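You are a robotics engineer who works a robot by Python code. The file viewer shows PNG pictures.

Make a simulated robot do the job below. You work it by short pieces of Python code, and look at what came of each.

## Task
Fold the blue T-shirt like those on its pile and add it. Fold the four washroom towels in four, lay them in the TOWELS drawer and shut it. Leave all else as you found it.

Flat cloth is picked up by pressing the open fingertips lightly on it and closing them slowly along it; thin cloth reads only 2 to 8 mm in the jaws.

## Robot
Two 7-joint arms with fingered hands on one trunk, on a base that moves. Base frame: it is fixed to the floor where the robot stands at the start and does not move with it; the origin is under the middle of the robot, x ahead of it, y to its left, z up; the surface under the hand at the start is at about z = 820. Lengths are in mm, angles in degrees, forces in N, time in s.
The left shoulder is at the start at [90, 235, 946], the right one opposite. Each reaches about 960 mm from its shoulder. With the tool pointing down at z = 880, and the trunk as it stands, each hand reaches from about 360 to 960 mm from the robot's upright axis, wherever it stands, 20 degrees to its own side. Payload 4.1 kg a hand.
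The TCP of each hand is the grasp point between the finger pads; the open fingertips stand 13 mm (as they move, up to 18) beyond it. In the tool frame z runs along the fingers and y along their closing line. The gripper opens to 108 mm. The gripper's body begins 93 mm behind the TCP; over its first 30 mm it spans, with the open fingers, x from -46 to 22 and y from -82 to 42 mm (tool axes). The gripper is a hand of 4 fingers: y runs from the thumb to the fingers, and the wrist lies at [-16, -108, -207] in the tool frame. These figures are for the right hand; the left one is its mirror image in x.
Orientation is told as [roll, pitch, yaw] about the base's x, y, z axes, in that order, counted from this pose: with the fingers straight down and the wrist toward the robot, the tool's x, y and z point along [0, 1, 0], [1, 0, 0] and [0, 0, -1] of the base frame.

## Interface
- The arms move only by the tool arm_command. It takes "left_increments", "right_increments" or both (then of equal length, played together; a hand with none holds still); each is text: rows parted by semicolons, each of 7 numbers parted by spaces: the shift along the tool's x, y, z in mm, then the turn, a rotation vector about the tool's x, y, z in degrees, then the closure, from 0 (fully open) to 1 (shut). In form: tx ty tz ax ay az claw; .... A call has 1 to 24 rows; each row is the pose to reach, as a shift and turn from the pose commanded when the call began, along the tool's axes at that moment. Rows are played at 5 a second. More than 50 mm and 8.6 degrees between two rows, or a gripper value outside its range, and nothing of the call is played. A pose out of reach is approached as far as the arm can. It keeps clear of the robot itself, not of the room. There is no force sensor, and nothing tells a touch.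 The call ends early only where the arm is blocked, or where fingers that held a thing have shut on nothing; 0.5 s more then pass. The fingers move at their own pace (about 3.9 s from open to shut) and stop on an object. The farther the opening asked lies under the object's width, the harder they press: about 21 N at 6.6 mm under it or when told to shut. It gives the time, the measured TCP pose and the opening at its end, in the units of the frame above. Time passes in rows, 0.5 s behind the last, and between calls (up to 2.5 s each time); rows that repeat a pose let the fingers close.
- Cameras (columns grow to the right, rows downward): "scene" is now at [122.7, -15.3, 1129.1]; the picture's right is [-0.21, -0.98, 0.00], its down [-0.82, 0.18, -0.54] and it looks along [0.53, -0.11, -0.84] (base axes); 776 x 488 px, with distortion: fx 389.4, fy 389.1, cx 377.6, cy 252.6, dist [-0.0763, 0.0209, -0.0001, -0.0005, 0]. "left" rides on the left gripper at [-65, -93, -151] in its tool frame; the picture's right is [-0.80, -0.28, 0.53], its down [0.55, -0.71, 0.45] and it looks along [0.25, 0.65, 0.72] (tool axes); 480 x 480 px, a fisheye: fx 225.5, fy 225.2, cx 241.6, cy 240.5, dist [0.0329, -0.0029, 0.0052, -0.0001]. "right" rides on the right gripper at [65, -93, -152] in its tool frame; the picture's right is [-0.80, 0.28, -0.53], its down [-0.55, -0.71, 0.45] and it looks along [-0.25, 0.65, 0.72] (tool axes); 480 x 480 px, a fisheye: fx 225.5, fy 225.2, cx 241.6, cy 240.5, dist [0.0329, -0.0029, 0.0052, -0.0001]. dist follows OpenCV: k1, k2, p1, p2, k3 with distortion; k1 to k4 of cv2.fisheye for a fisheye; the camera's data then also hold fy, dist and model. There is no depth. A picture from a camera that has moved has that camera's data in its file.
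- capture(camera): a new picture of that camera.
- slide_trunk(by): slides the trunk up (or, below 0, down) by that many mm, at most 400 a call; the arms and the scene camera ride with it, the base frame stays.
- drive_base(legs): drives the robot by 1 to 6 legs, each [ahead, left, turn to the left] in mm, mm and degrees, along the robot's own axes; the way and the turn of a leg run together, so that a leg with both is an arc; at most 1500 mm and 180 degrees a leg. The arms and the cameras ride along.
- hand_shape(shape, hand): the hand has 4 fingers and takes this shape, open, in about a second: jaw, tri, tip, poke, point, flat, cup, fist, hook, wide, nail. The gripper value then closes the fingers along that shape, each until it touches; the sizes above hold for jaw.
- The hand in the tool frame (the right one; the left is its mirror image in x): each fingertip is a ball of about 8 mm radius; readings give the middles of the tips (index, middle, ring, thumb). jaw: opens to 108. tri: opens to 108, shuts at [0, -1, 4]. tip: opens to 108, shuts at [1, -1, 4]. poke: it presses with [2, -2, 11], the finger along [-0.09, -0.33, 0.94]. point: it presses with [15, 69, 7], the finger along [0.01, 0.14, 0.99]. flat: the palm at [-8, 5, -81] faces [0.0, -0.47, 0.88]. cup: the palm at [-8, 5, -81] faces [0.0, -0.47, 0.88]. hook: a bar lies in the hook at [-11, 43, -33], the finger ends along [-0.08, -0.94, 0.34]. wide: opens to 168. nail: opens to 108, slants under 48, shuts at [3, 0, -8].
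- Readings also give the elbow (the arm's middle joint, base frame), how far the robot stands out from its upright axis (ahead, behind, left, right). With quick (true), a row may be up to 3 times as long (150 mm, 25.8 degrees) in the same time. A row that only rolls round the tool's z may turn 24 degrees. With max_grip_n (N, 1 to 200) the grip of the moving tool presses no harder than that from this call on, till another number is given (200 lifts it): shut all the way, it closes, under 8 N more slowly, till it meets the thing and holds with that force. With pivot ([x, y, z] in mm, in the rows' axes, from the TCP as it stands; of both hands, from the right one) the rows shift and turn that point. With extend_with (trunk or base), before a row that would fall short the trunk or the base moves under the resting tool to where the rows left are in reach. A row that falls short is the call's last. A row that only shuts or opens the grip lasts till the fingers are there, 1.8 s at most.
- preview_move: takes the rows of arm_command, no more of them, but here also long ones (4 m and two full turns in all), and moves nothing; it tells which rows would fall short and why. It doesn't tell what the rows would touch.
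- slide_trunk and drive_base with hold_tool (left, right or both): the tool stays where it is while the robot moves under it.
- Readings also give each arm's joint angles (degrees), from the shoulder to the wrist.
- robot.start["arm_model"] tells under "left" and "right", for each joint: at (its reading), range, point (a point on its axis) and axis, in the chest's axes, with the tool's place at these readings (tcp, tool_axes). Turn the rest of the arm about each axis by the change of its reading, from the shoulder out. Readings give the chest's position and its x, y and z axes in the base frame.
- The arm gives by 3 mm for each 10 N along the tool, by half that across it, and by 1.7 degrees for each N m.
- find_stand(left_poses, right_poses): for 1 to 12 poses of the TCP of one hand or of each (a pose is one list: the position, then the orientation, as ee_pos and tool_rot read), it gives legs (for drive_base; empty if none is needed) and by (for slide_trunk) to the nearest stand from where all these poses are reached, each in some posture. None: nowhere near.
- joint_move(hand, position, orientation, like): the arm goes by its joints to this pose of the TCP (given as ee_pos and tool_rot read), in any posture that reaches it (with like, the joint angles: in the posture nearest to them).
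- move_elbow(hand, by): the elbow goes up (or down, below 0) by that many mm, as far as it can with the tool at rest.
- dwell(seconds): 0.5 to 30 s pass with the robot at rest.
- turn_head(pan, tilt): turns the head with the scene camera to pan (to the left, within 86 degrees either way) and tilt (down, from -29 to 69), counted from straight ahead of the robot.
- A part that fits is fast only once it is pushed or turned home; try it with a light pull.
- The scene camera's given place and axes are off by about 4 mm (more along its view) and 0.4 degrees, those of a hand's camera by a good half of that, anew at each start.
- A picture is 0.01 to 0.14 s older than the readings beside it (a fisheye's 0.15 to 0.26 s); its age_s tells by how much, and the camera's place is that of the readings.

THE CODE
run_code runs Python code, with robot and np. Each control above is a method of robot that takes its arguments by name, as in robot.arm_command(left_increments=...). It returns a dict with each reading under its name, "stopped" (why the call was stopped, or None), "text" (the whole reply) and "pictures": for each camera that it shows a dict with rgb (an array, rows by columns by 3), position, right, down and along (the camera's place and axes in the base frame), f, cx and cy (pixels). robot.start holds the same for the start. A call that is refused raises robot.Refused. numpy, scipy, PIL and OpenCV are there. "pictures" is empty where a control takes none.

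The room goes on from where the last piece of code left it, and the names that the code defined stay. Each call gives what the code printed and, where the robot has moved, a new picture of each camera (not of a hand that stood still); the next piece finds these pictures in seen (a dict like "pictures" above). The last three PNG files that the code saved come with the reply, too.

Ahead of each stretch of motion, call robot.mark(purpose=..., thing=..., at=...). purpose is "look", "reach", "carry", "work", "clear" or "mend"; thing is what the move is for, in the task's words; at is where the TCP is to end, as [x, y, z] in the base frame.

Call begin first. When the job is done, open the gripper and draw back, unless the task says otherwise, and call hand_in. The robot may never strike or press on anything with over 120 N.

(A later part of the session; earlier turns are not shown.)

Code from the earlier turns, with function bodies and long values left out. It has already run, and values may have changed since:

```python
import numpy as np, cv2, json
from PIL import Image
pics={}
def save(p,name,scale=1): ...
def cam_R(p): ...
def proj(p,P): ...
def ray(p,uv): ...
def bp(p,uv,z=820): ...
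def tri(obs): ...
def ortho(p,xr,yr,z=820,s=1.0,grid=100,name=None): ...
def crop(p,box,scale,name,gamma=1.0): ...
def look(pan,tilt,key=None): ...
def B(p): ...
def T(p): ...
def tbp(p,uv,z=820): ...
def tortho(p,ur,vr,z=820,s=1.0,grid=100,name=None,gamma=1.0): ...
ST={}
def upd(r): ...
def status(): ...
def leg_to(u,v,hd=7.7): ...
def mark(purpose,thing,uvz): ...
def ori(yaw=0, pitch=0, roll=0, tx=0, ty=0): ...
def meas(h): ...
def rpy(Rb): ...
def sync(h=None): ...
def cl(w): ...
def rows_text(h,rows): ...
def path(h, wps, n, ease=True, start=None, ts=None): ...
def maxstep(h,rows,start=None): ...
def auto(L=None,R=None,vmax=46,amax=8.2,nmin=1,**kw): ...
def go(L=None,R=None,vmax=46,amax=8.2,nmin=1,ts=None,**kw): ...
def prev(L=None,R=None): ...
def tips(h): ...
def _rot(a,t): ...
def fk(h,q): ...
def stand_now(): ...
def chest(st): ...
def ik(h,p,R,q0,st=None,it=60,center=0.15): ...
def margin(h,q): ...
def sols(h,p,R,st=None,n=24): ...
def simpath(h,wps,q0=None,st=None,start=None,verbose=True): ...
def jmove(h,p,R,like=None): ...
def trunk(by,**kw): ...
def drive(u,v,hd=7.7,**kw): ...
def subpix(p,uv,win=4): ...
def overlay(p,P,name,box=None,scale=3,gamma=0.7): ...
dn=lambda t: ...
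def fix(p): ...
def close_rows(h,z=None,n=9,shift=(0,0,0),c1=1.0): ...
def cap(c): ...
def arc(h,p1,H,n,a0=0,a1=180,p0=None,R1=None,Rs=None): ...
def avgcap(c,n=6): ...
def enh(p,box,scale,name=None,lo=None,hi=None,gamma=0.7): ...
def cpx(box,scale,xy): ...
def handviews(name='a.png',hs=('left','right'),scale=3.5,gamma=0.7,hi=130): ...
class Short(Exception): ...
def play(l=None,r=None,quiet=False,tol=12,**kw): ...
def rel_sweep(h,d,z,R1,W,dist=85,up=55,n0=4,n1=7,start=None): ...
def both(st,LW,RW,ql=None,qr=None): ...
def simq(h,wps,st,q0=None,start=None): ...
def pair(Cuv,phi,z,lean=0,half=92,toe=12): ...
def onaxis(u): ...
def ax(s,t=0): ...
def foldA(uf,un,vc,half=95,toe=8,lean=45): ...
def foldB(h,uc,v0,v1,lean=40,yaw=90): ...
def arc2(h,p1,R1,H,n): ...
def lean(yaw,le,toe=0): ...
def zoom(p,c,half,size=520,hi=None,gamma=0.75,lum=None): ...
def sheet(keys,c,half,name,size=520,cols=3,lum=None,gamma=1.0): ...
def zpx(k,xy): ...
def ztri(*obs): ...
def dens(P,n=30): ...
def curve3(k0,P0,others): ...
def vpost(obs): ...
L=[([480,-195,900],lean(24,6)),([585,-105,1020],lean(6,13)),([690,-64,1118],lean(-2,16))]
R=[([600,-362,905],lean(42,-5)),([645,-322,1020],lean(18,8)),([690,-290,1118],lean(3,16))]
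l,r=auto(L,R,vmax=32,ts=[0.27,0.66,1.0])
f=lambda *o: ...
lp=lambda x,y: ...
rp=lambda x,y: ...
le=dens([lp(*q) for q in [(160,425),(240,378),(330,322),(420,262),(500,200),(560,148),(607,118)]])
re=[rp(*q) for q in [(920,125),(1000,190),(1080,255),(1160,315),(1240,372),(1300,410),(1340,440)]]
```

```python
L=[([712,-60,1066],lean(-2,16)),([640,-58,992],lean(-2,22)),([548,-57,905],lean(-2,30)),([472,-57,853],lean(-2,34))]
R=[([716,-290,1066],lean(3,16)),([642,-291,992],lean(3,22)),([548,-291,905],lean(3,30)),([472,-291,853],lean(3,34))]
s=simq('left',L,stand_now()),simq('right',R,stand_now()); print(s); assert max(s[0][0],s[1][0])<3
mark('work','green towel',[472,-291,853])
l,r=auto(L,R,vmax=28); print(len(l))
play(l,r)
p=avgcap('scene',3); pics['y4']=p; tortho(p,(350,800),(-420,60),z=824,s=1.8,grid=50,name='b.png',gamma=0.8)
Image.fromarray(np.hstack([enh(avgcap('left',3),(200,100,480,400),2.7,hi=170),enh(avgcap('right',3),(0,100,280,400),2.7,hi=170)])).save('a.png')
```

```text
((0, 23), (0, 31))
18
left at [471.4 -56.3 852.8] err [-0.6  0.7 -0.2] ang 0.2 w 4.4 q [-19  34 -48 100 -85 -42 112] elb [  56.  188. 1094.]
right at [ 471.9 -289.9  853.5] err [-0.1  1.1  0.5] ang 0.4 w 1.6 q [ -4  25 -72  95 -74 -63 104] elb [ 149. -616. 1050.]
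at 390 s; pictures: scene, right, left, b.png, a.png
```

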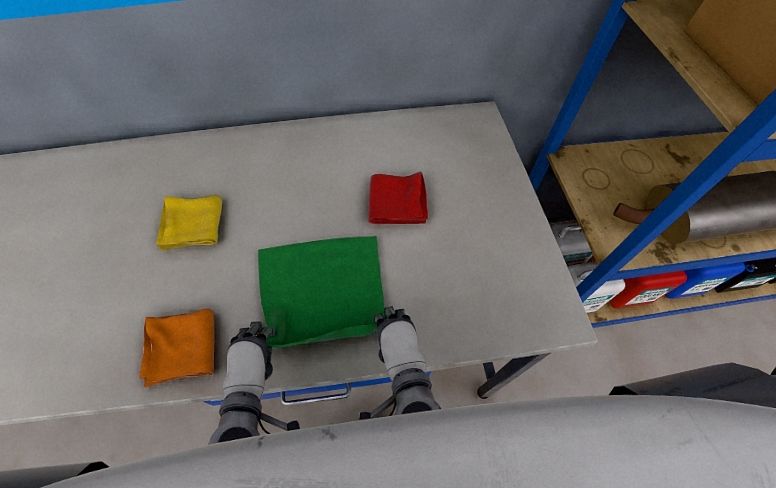

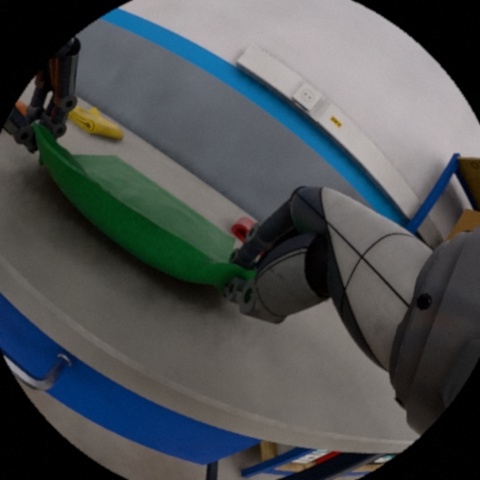

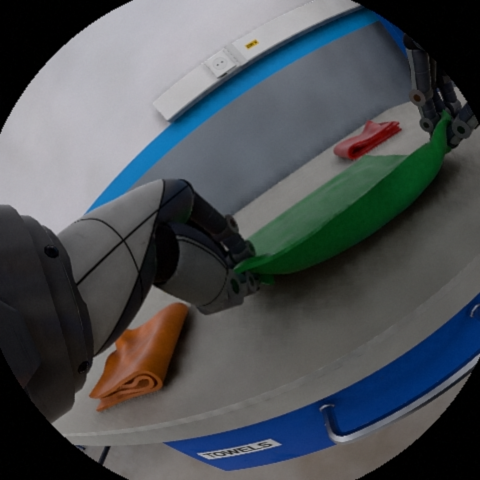

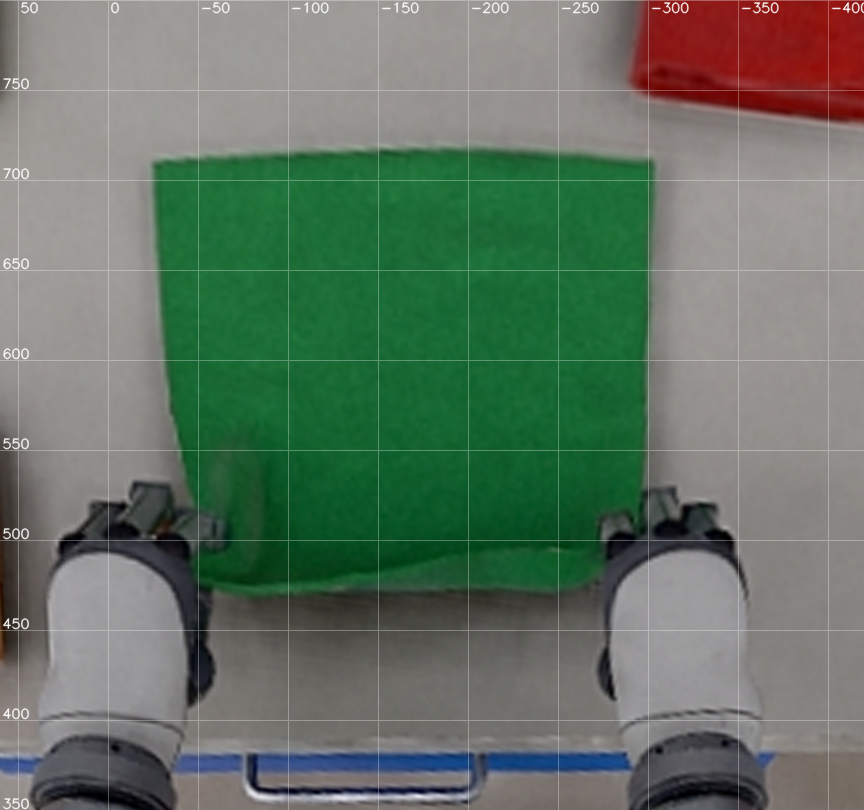

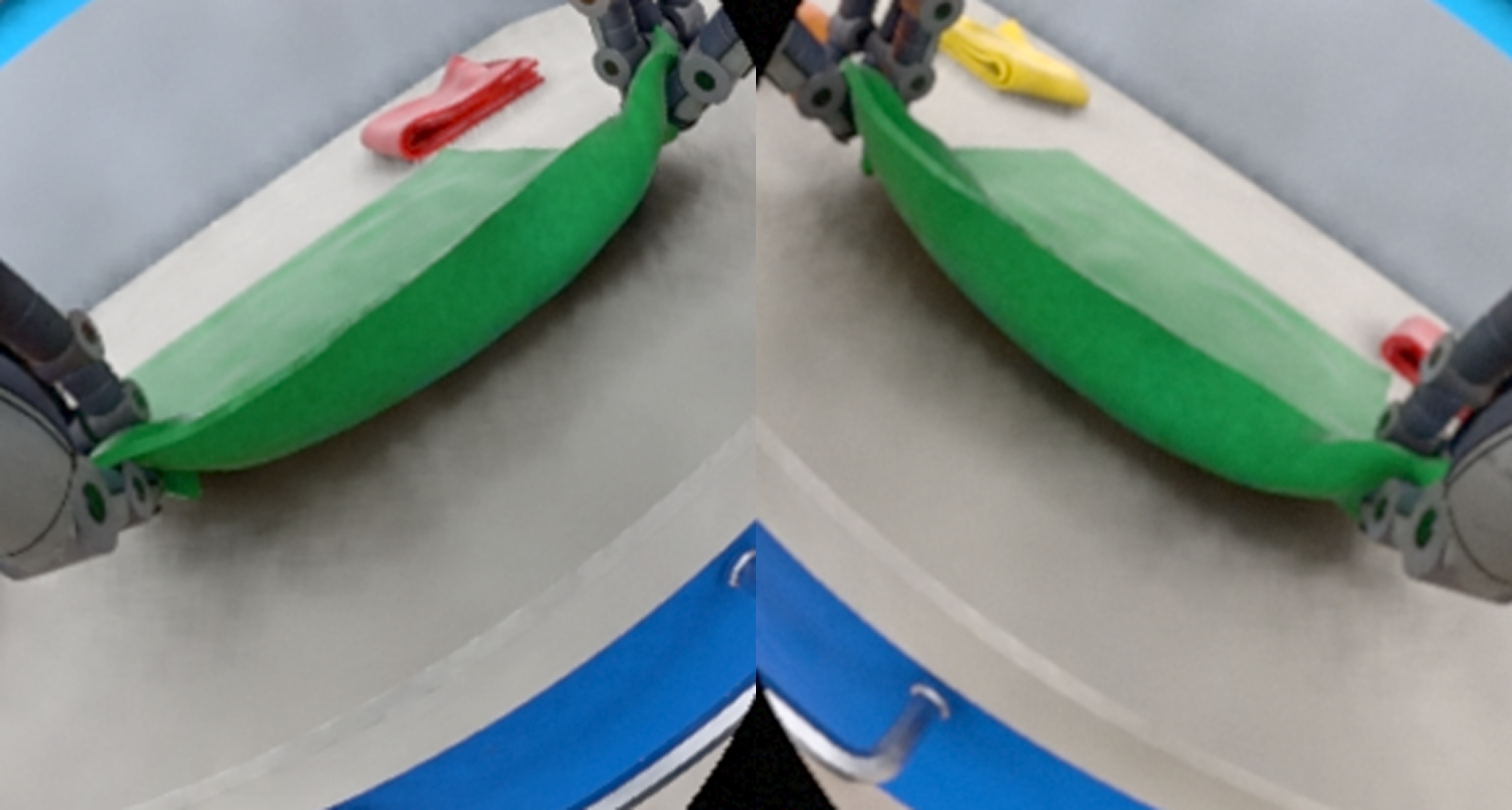

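```python
mark('work','green towel',[470,-291,858])
l=path('left',[([474,-55,866],lean(-2,24),cl(38))],7,ease=False); r=path('right',[([474,-292,860],lean(3,24),cl(38))],7,ease=False)
l=[(p,R,cl(38)) for p,R,c in l]; r=[(p,R,cl(38)) for p,R,c in r]
play(l,r)
p=avgcap('scene',3); tortho(p,(350,800),(-420,60),z=824,s=1.8,grid=50,name='b.png',gamma=0.8)
pics['yl5'],pics['yr5']=avgcap('left',3),avgcap('right',3)
Image.fromarray(np.hstack([enh(pics['yl5'],(200,100,480,400),2.7,hi=170),enh(pics['yr5'],(0,100,280,400),2.7,hi=170)])).save('a.png')
```

```text
left at [474.2 -53.9 866. ] err [0.2 1.1 0. ] ang 0.3 w 39.2 q [-19  34 -49 109 -61 -43  88] elb [  56.  189. 1095.]
right at [ 473.7 -290.9  860. ] err [-0.3  1.1  0. ] ang 0.3 w 38.0 q [ -5  24 -70 102 -60 -63  90] elb [ 145. -614. 1049.]
at 391 s; pictures: scene, right, left, b.png, a.png
```

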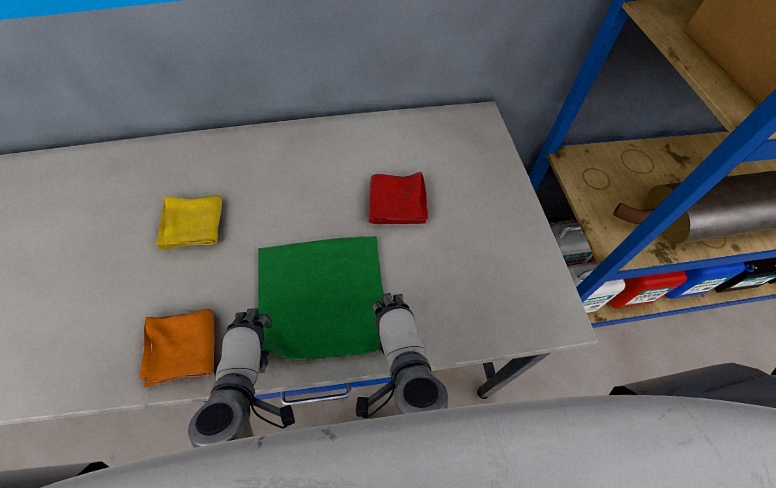

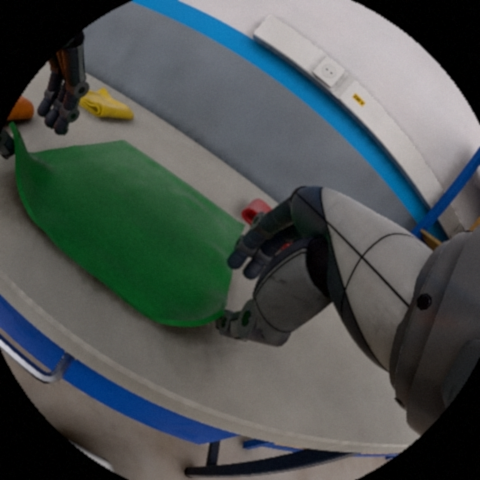

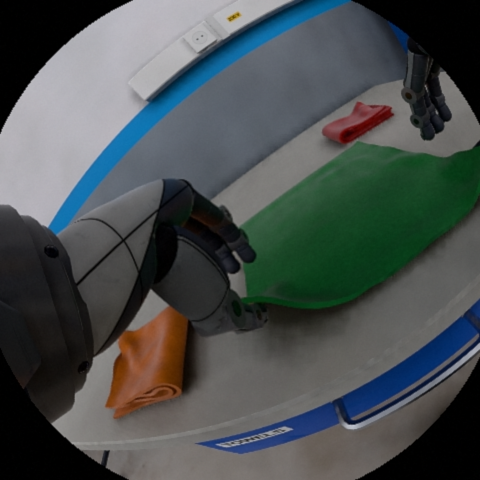

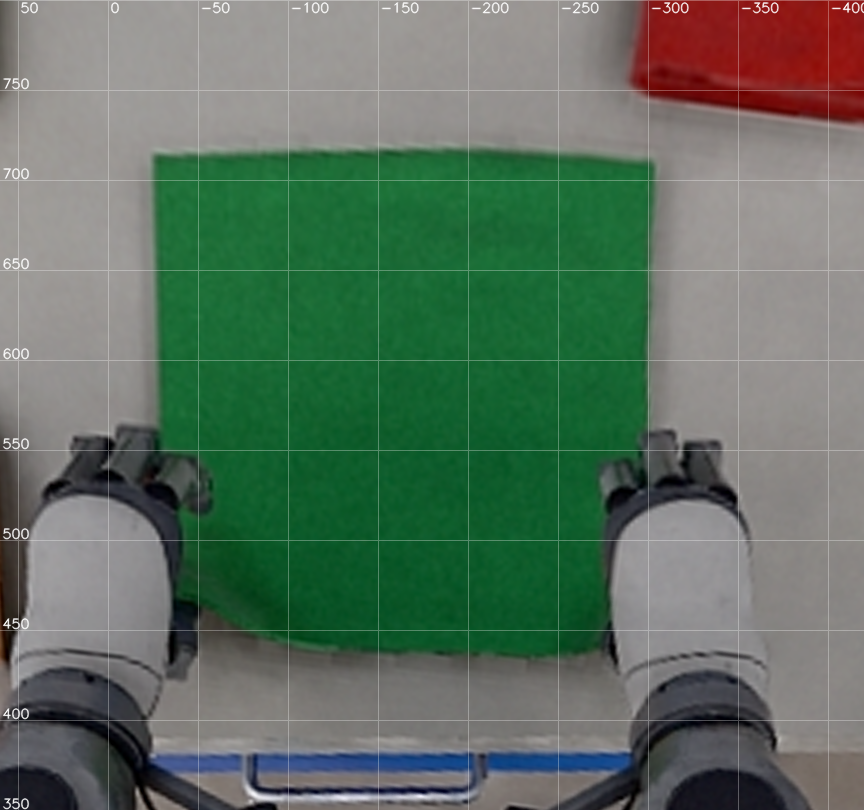

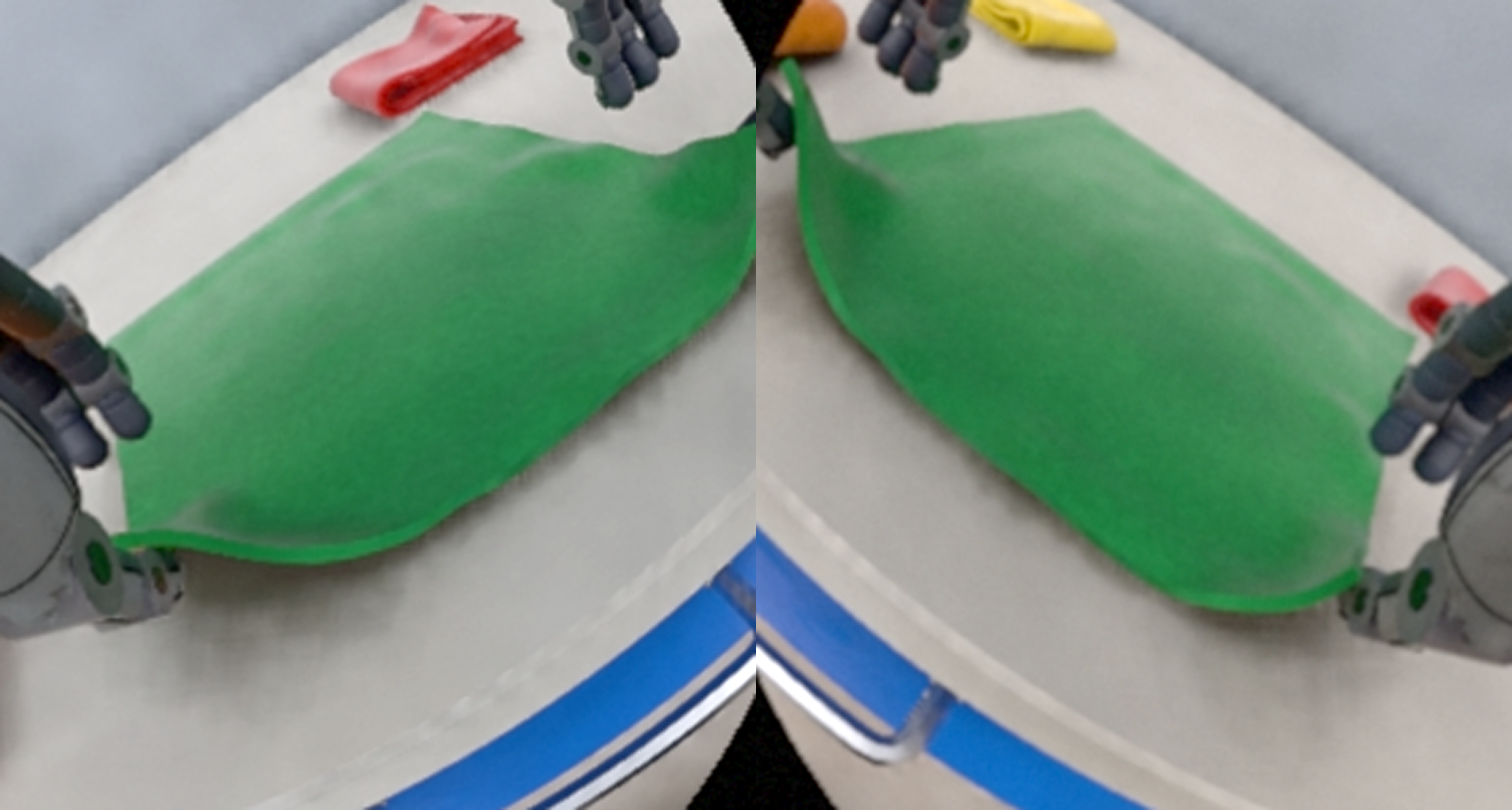

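```python
RL=ori(-3,2); RR=ori(3,2); W=cl(45)
pl=np.array([689,-67,833.]); pr=np.array([689,-256,833.])
L=[([440,-52,866],lean(-2,22),cl(38)),([445,-54,905],lean(-2,16),W),(pl+[-70,2,66],ori(-3,-2),W),(pl+[0,0,20],RL,W),(pl,RL,W)]
R=[([440,-294,862],lean(3,22),cl(38)),([445,-290,903],lean(3,16),W),(pr+[-70,-8,66],ori(3,-2),W),(pr+[0,0,20],RR,W),(pr,RR,W)]
s=[simq('left',[w[:2] for w in L],stand_now()),simq('right',[w[:2] for w in R],stand_now())]; print(s)
assert max(s[0][0],s[1][0])<3
mark('reach','green towel',pr)
go(L,R,vmax=36)
print(tips('left'),tips('right'))
handviews('a.png',hi=200,scale=2.5)
p=avgcap('scene',3); tortho(p,(350,800),(-420,60),z=824,s=1.8,grid=50,name='b.png',gamma=0.8);
```

```text
[(0, 21), (0, 29)]
left at [688.7 -66.4 833.9] err [-0.3  0.6  0.9] ang 0.2 w 45.2 q [ 18  28 -50  92   4 -59  55] elb [ 313.  150. 1087.]
right at [ 688.4 -254.2  833.9] err [-0.6  1.8  0.9] ang 0.1 w 44.4 q [ 23  10 -53  81  -6 -66  60] elb [ 343. -510. 1065.]
[[718.  -77.2 829.5]
 [719.2 -57.6 828.9]
 [720.5 -40.9 833.2]
 [658.2 -61.9 832.1]] [[ 718.3 -245.   828.8]
 [ 718.9 -263.1  828.9]
 [ 719.5 -280.5  833.2]
 [ 657.6 -259.1  831.8]]
at 395 s; pictures: scene, right, left, a.png, b.png
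```

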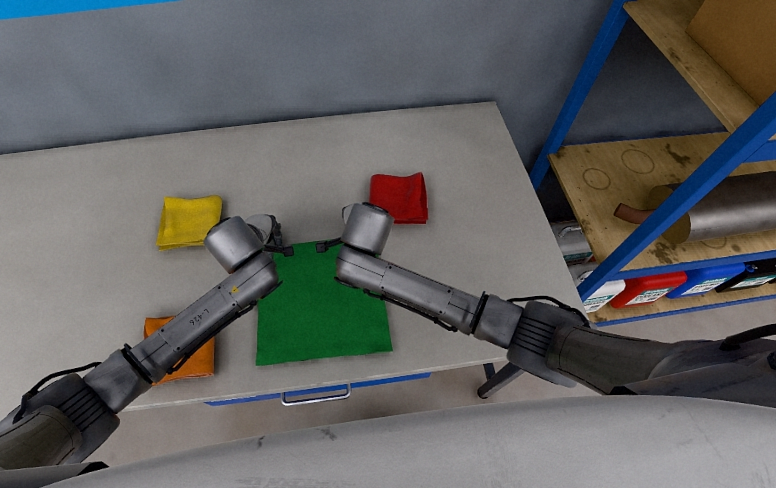

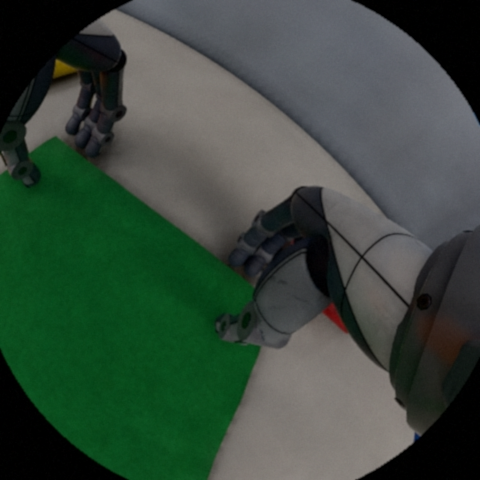

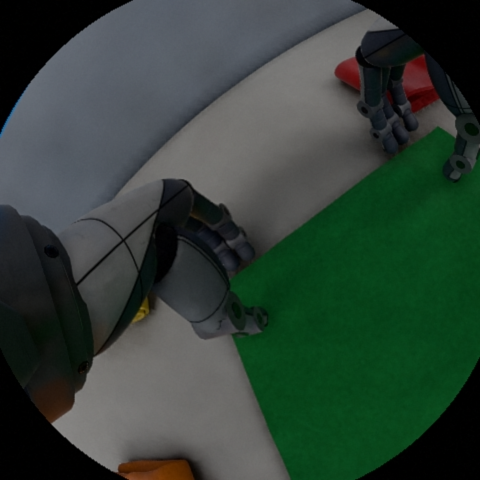

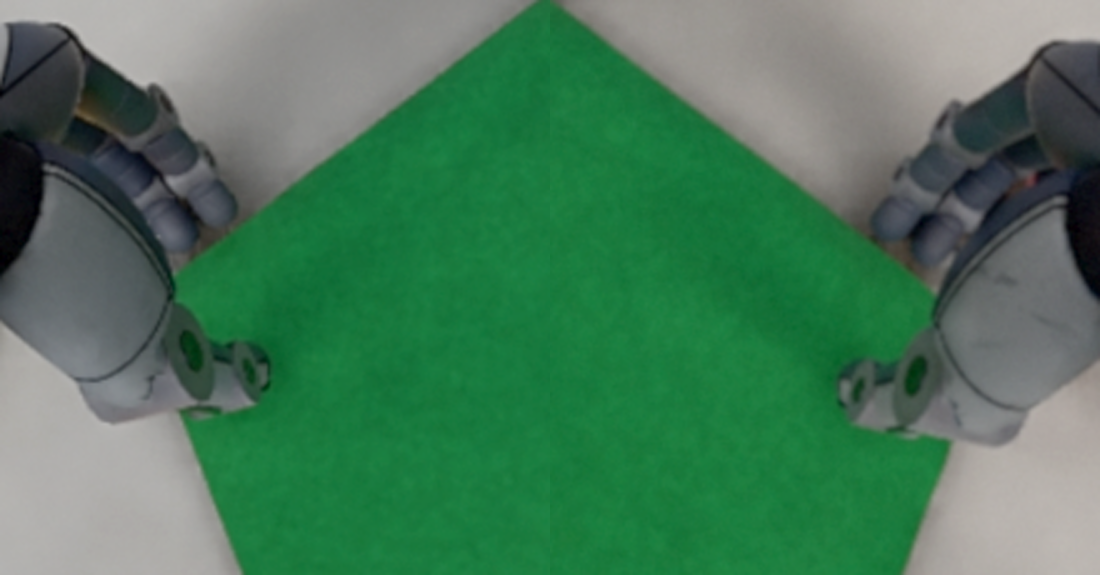

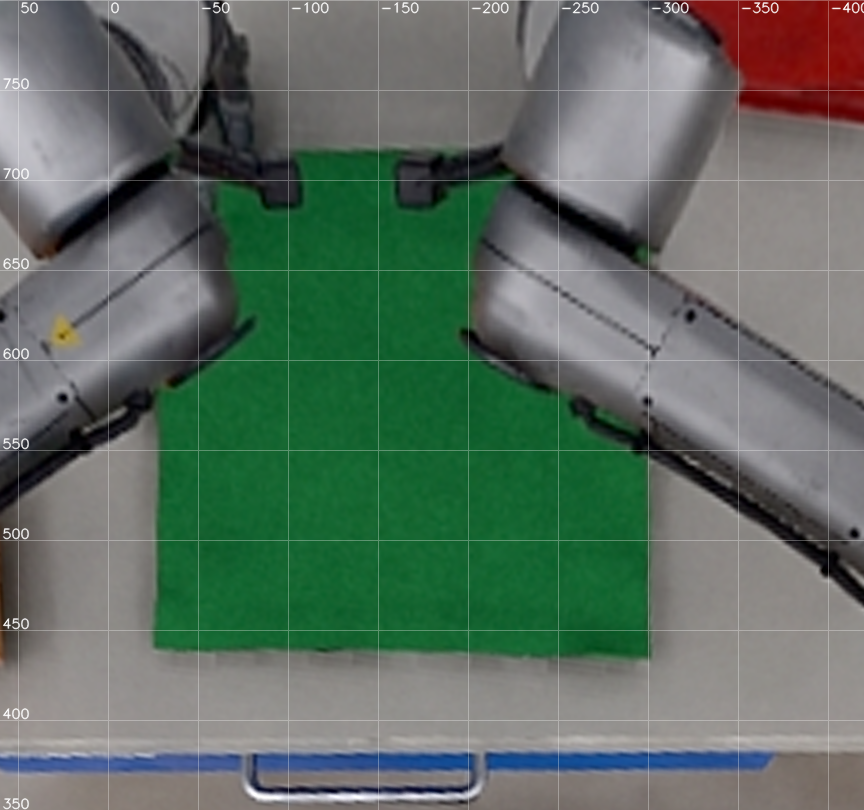

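```python
mark('work','green towel',[672,-256,832])
l=close_rows('left',831.5,13,(-16,0,0)); r=close_rows('right',831.5,13,(-16,-1,0))
play(l,r)
print(ST['left_fingertips'],ST['right_fingertips'])
handviews('a.png',hi=200,scale=2.5)
p=avgcap('scene',3); tortho(p,(350,800),(-420,60),z=824,s=1.8,grid=50,name='b.png',gamma=0.8);
```

```text
left at [674.4 -66.  833.3] err [1.4 1.  1.8] ang 0.5 w 11.6 q [ 17  29 -50  94   2 -60  57] elb [ 303.  157. 1085.]
right at [ 673.4 -256.   832.8] err [0.4 1.  1.3] ang 0.2 w 10.0 q [ 21  10 -54  83  -7 -67  60] elb [ 330. -514. 1060.]
[[-7.9, 13.2, 3.7], [8.6, 14.6, 3.8], [27.1, 9.8, 0.6], [-1.3, -4.4, -0.1]] [[9.2, 13.6, 4.8], [-10.0, 13.6, 4.3], [-26.3, 7.6, -0.4], [2.4, -4.7, 0.6]]
at 398 s; pictures: scene, right, left, a.png, b.png
```

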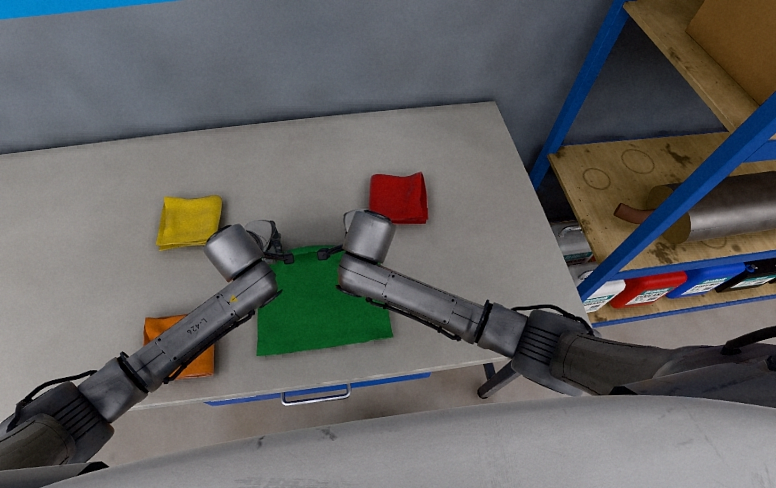

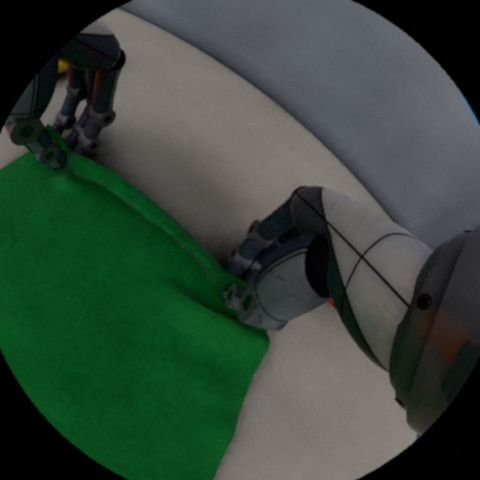

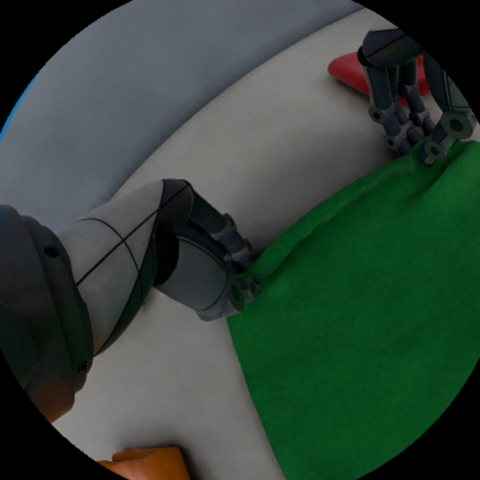

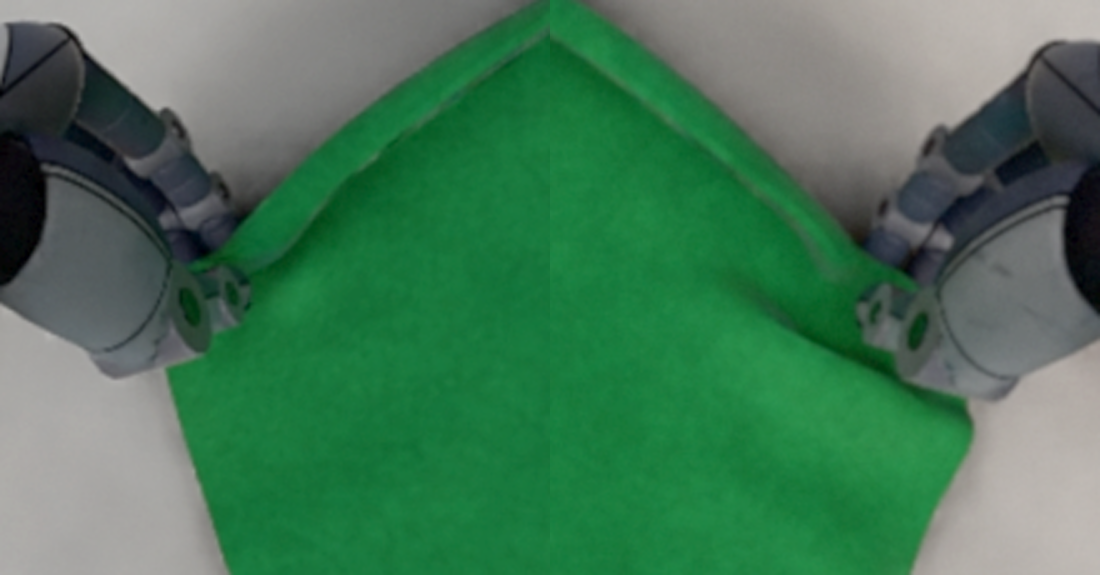

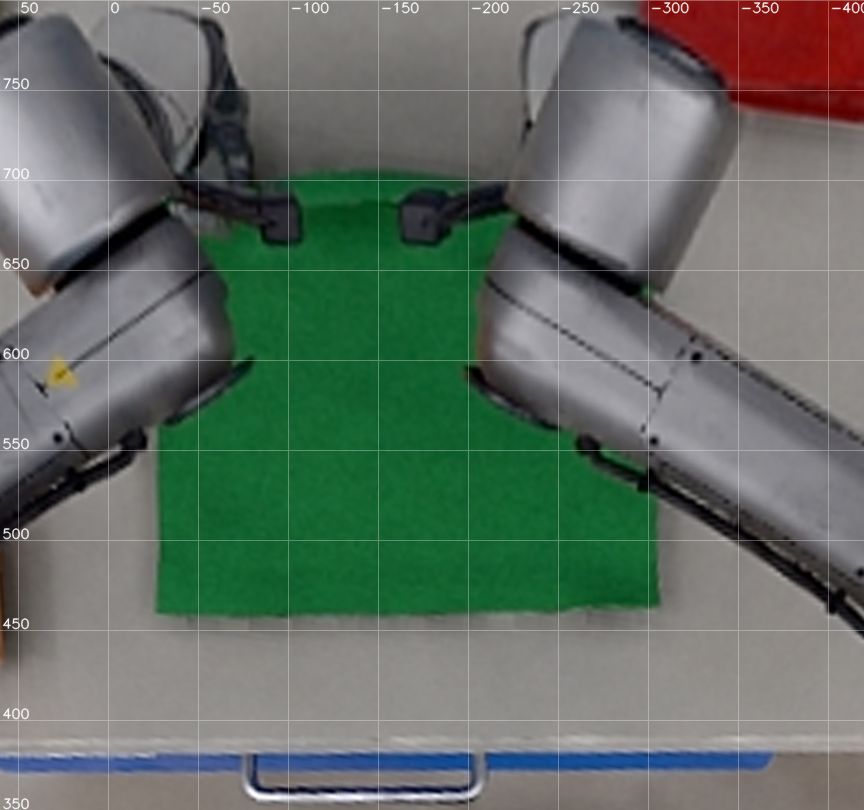

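```python
l=arc2('left',[510,-70,856],lean(0,37,-3),59,12); r=arc2('right',[513,-260,856],lean(0,37,3),59,12)
mark('work','green towel',[513,-260,856])
play(l,r)
p=avgcap('scene',3); tortho(p,(350,750),(-420,60),z=830,s=1.8,grid=50,name='b.png',gamma=0.8)
pics['yl6'],pics['yr6']=avgcap('left',4),avgcap('right',4)
```

```text
left at [509.8 -69.3 855.7] err [-0.2  0.7 -0.3] ang 0.3 w 8.0 q [-17  29 -44  96 -89 -39 112] elb [  70.  161. 1075.]
right at [ 512.4 -258.7  856.2] err [-0.6  1.3  0.2] ang 0.5 w 4.8 q [ -1  19 -70  89 -76 -63 102] elb [ 172. -578. 1037.]
at 401 s; pictures: scene, right, left, b.png
```

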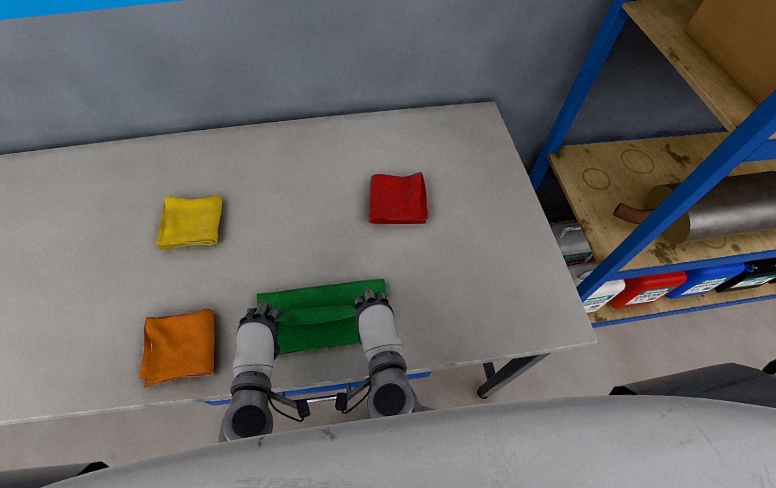

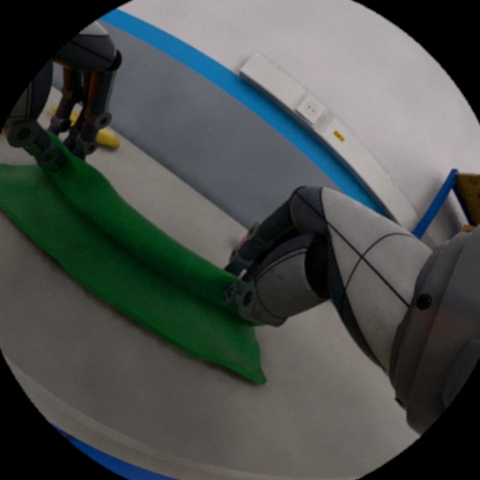

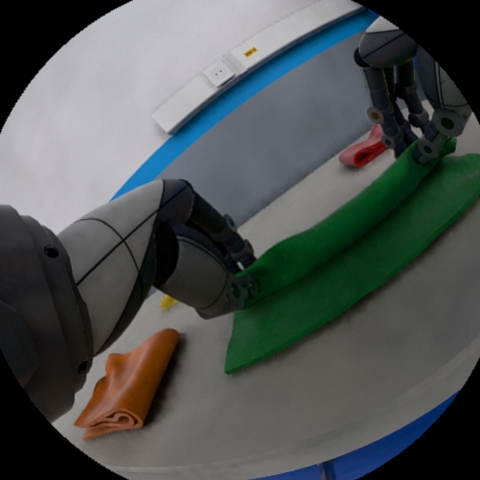

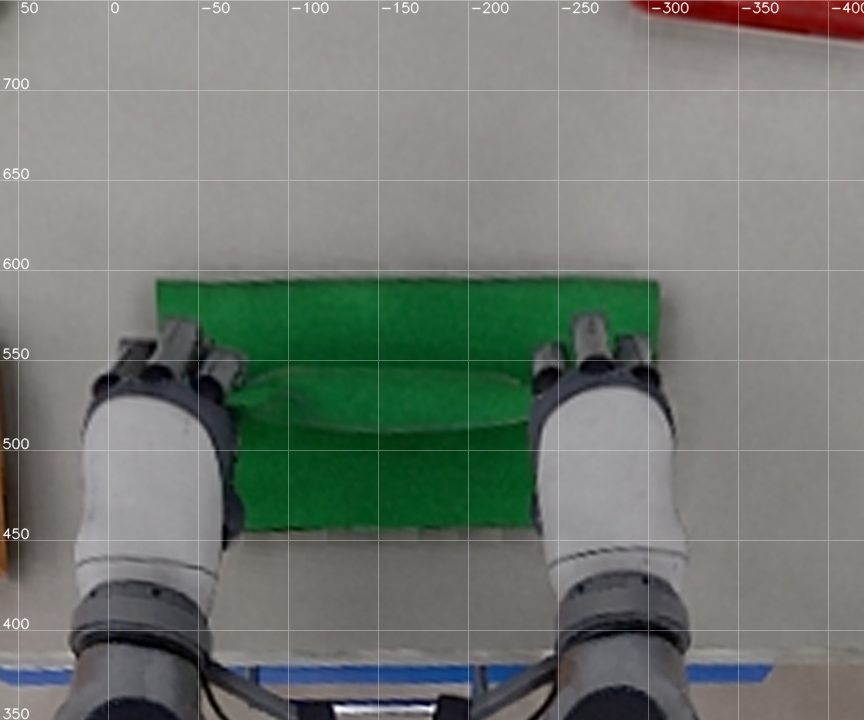

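```python
mark('work','green towel',[420,-260,898])
d=(-1,0,0)
l=rel_sweep('left',d,848,lean(0,4,-3),cl(34),dist=78,up=50,n0=5,n1=7)
r=rel_sweep('right',d,848,lean(0,4,3),cl(34),dist=78,up=50,n0=5,n1=7)
play(l,r)
pics['yl7'],pics['yr7']=avgcap('left',3),avgcap('right',3)
Image.fromarray(np.hstack([enh(pics['yl7'],(180,100,480,420),2.4,hi=180),enh(pics['yr7'],(0,100,300,420),2.4,hi=180)])).save('a.png')
p=avgcap('scene',3); tortho(p,(350,750),(-420,60),z=830,s=1.8,grid=50,name='b.png',gamma=0.8);
```

```text
left at [416.8 -69.5 898.2] err [-0.2  0.5  0.2] ang 0.3 w 35.2 q [-19  35 -53 129 -29 -66  59] elb [  59.  190. 1095.]
right at [ 419.5 -258.9  898.3] err [-0.5  1.1  0.3] ang 0.2 w 35.6 q [ -8  16 -69 118 -38 -81  64] elb [ 125. -562. 1036.]
at 404 s; pictures: scene, right, left, a.png, b.png
```

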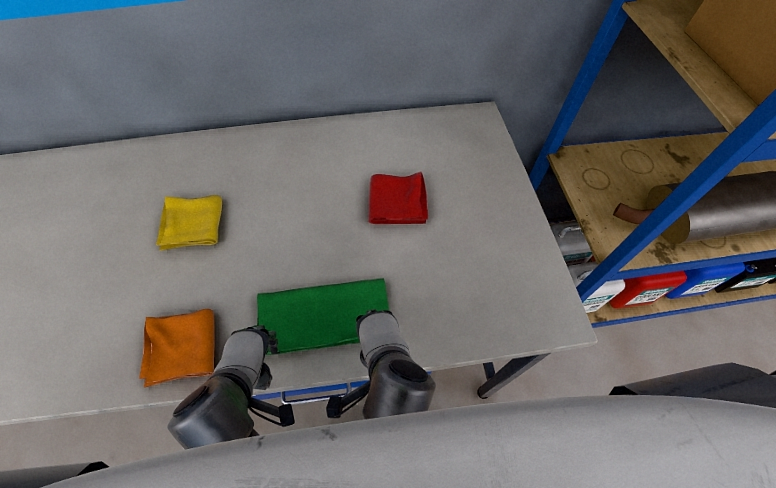

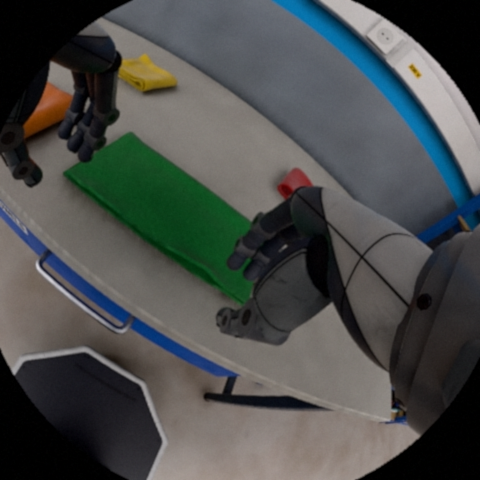

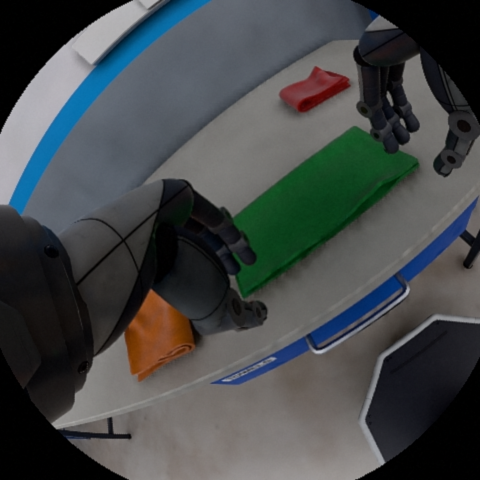

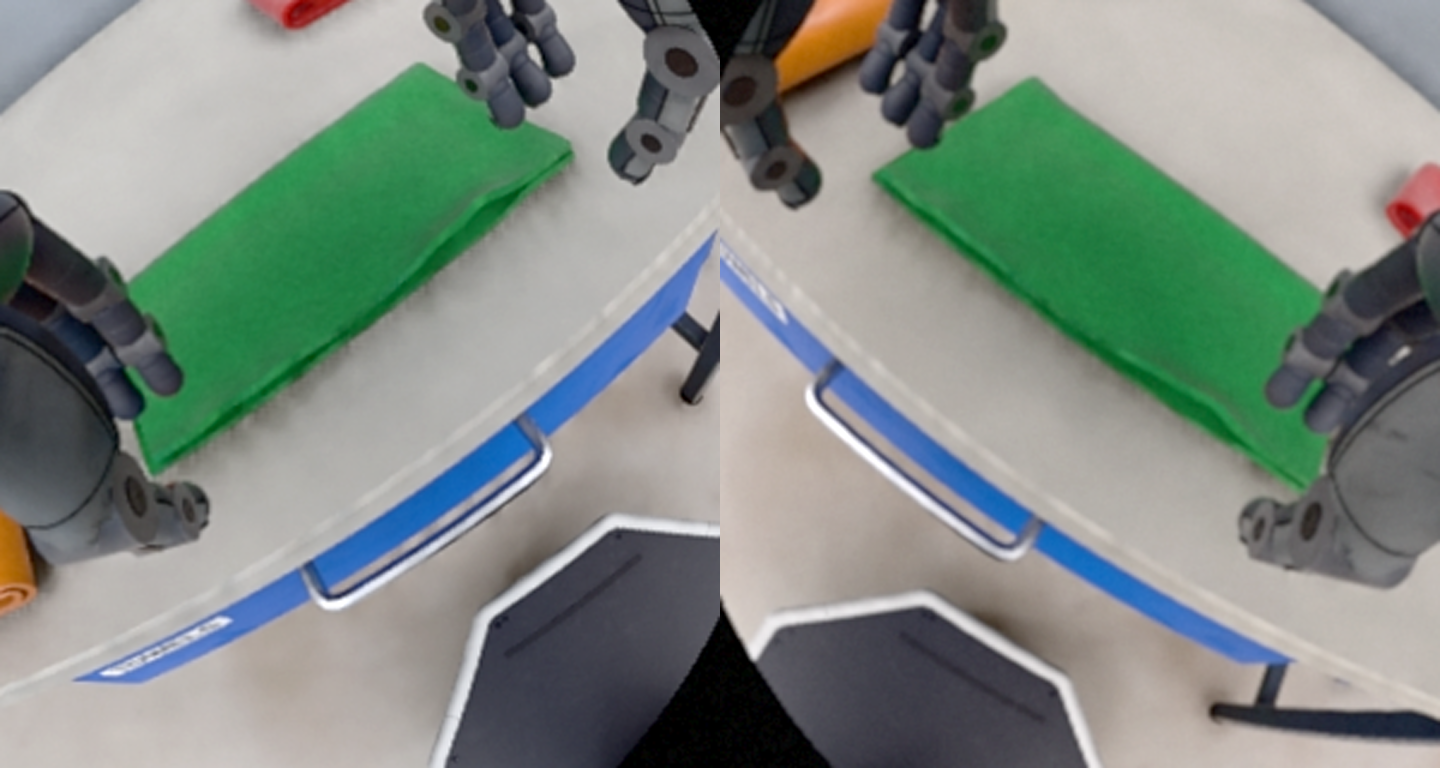

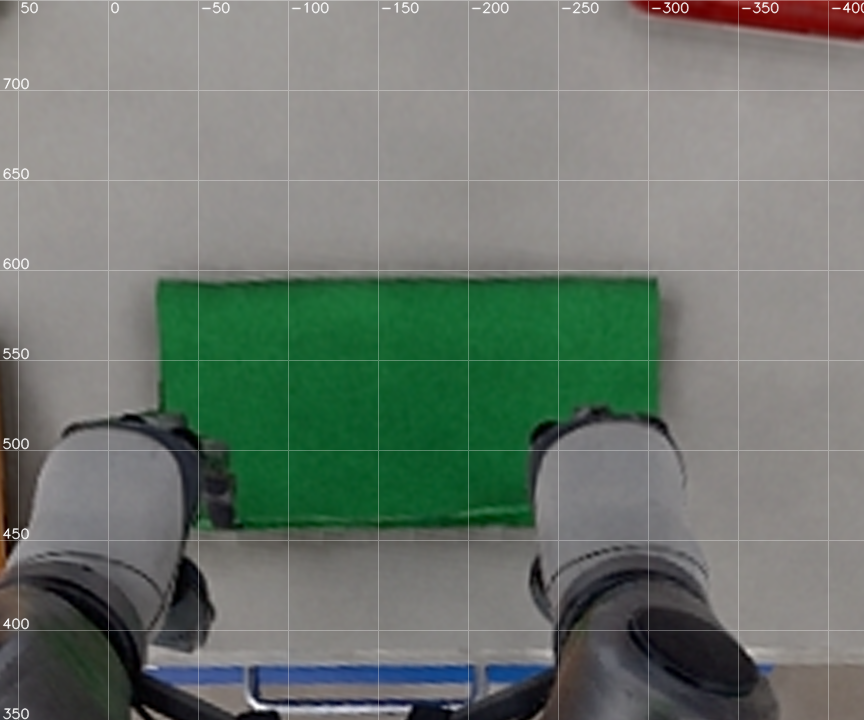

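```python
Rg=lean(90,-4.5); W=cl(56)
pr=np.array([516,-56,835.5])
R=[([470,-165,918],lean(48,0),cl(48)),(pr+[0,-4,32],Rg,W),(pr,Rg,W)]
L=[([450,45,922],lean(-12,4),cl(40)),([480,110,930],lean(-28,4),cl(46)),([488,125,932],lean(-34,4),cl(46))]
s=simq('right',[w[:2] for w in R]+[([516,-160,930],lean(90,20)),([516,-236,868],lean(90,38)),([516,-236,862],lean(90,4)),([516,-330,900],lean(90,4))],stand_now()); s2=simq('left',[w[:2] for w in L],stand_now()); print(s,s2)
assert s[0]<3 and s2[0]<3
mark('reach','green towel',pr)
go(L,R,vmax=42)
print(tips('right'))
handviews('a.png',hs=('right',),hi=190,scale=2.5)
p=avgcap('scene',3); tortho(p,(350,750),(-420,60),z=830,s=1.8,grid=50,name='b.png',gamma=0.8);
```

```text
(0, 25) (0, 16)
left at [488.2 126.7 931.6] err [ 0.2  1.7 -0.4] ang 0.2 w 45.6 q [ -8  79 -48 122   7 -17  47] elb [ 158.  369. 1313.]
right at [515.5 -55.  835.7] err [-0.5  1.   0.2] ang 0.3 w 55.2 q [ 41   7 -81  86  42 -50  -3] elb [ 430. -468. 1120.]
[[506.7 -21.3 828.9]
 [525.2 -20.7 829.2]
 [543.8 -19.7 831.6]
 [518.6 -91.  834.6]]
at 407 s; pictures: scene, right, left, a.png, b.png
```

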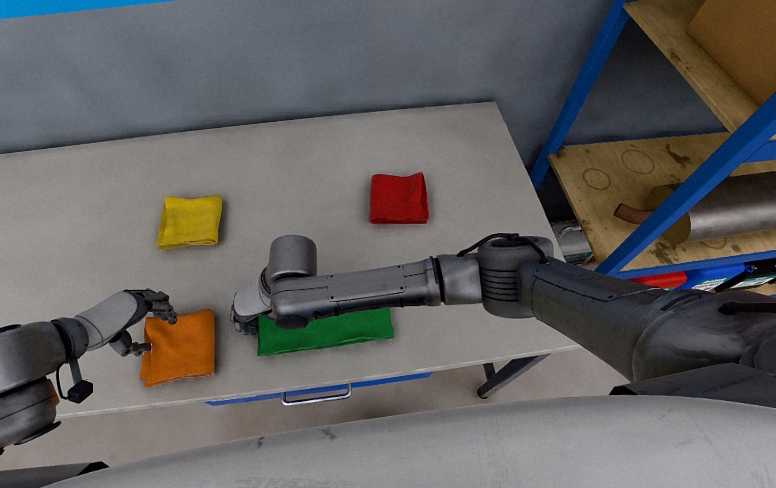

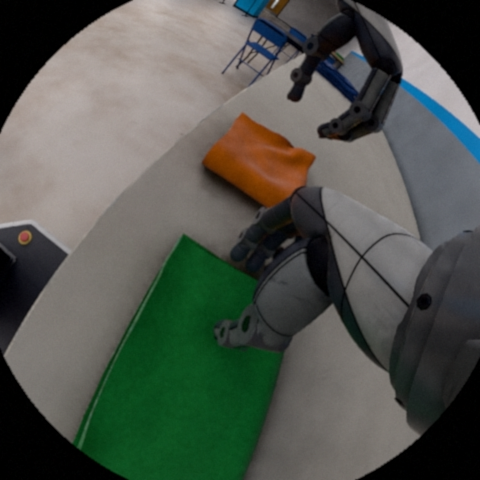

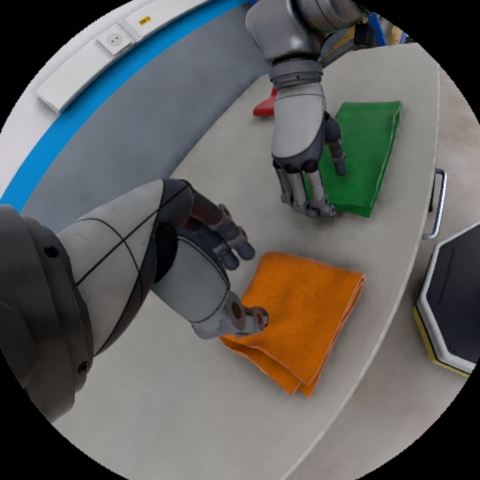

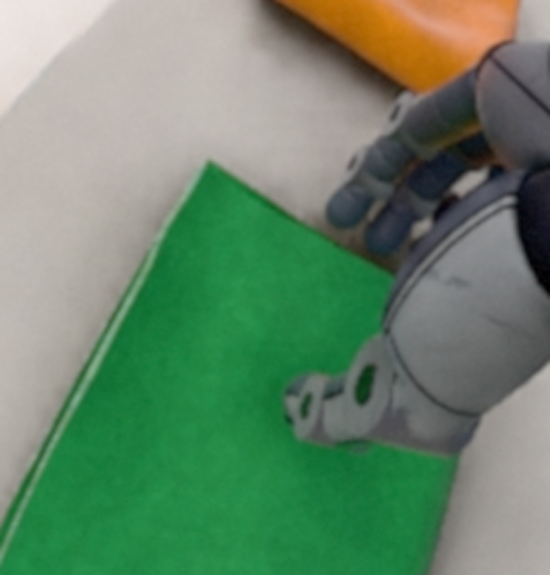

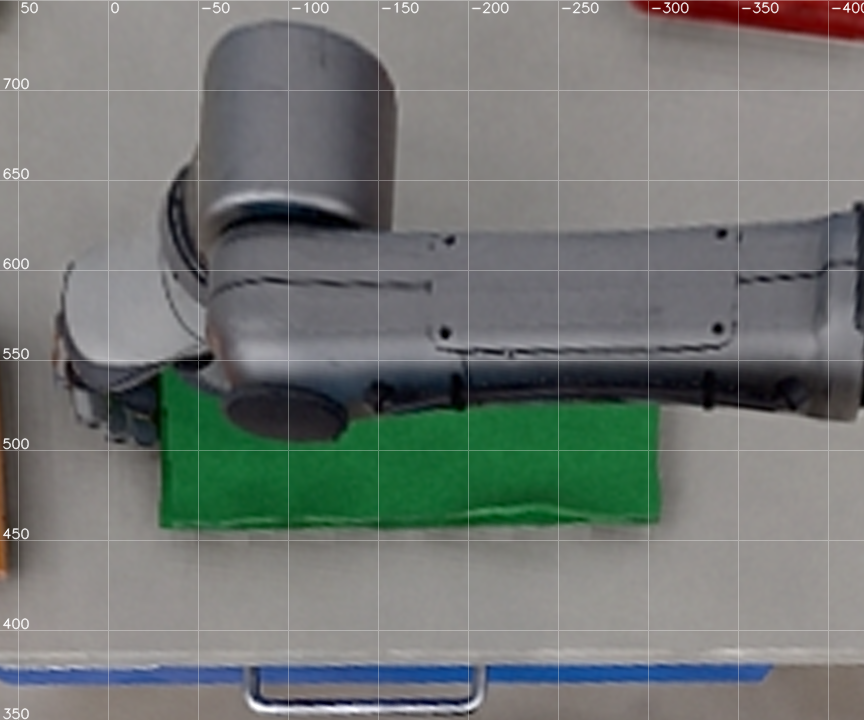

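```python
mark('work','green towel',[516,-78,833])
r=close_rows('right',833,15,(0,-22,0))
play(None,r)
print(ST['right_fingertips'])
a=enh(avgcap('right',3),(100,170,320,400),3,hi=190); b=enh(avgcap('left',3),(230,60,450,290),3,hi=190)
Image.fromarray(np.hstack([a,b])).save('a.png')
p=avgcap('scene',3); tortho(p,(350,750),(-420,60),z=830,s=1.8,grid=50,name='b.png',gamma=0.8);
```

```text
right at [516.  -76.5 834.3] err [-0.   1.5  1.3] ang 0.2 w 16.0 q [ 40  10 -81  89  42 -50  -4] elb [ 428. -489. 1118.]
[[9.3, 13.8, 3.2], [-9.6, 16.4, 3.4], [-27.7, 11.5, 0.9], [2.0, -6.3, 0.0]]
at 410 s; pictures: scene, right, a.png, b.png
```

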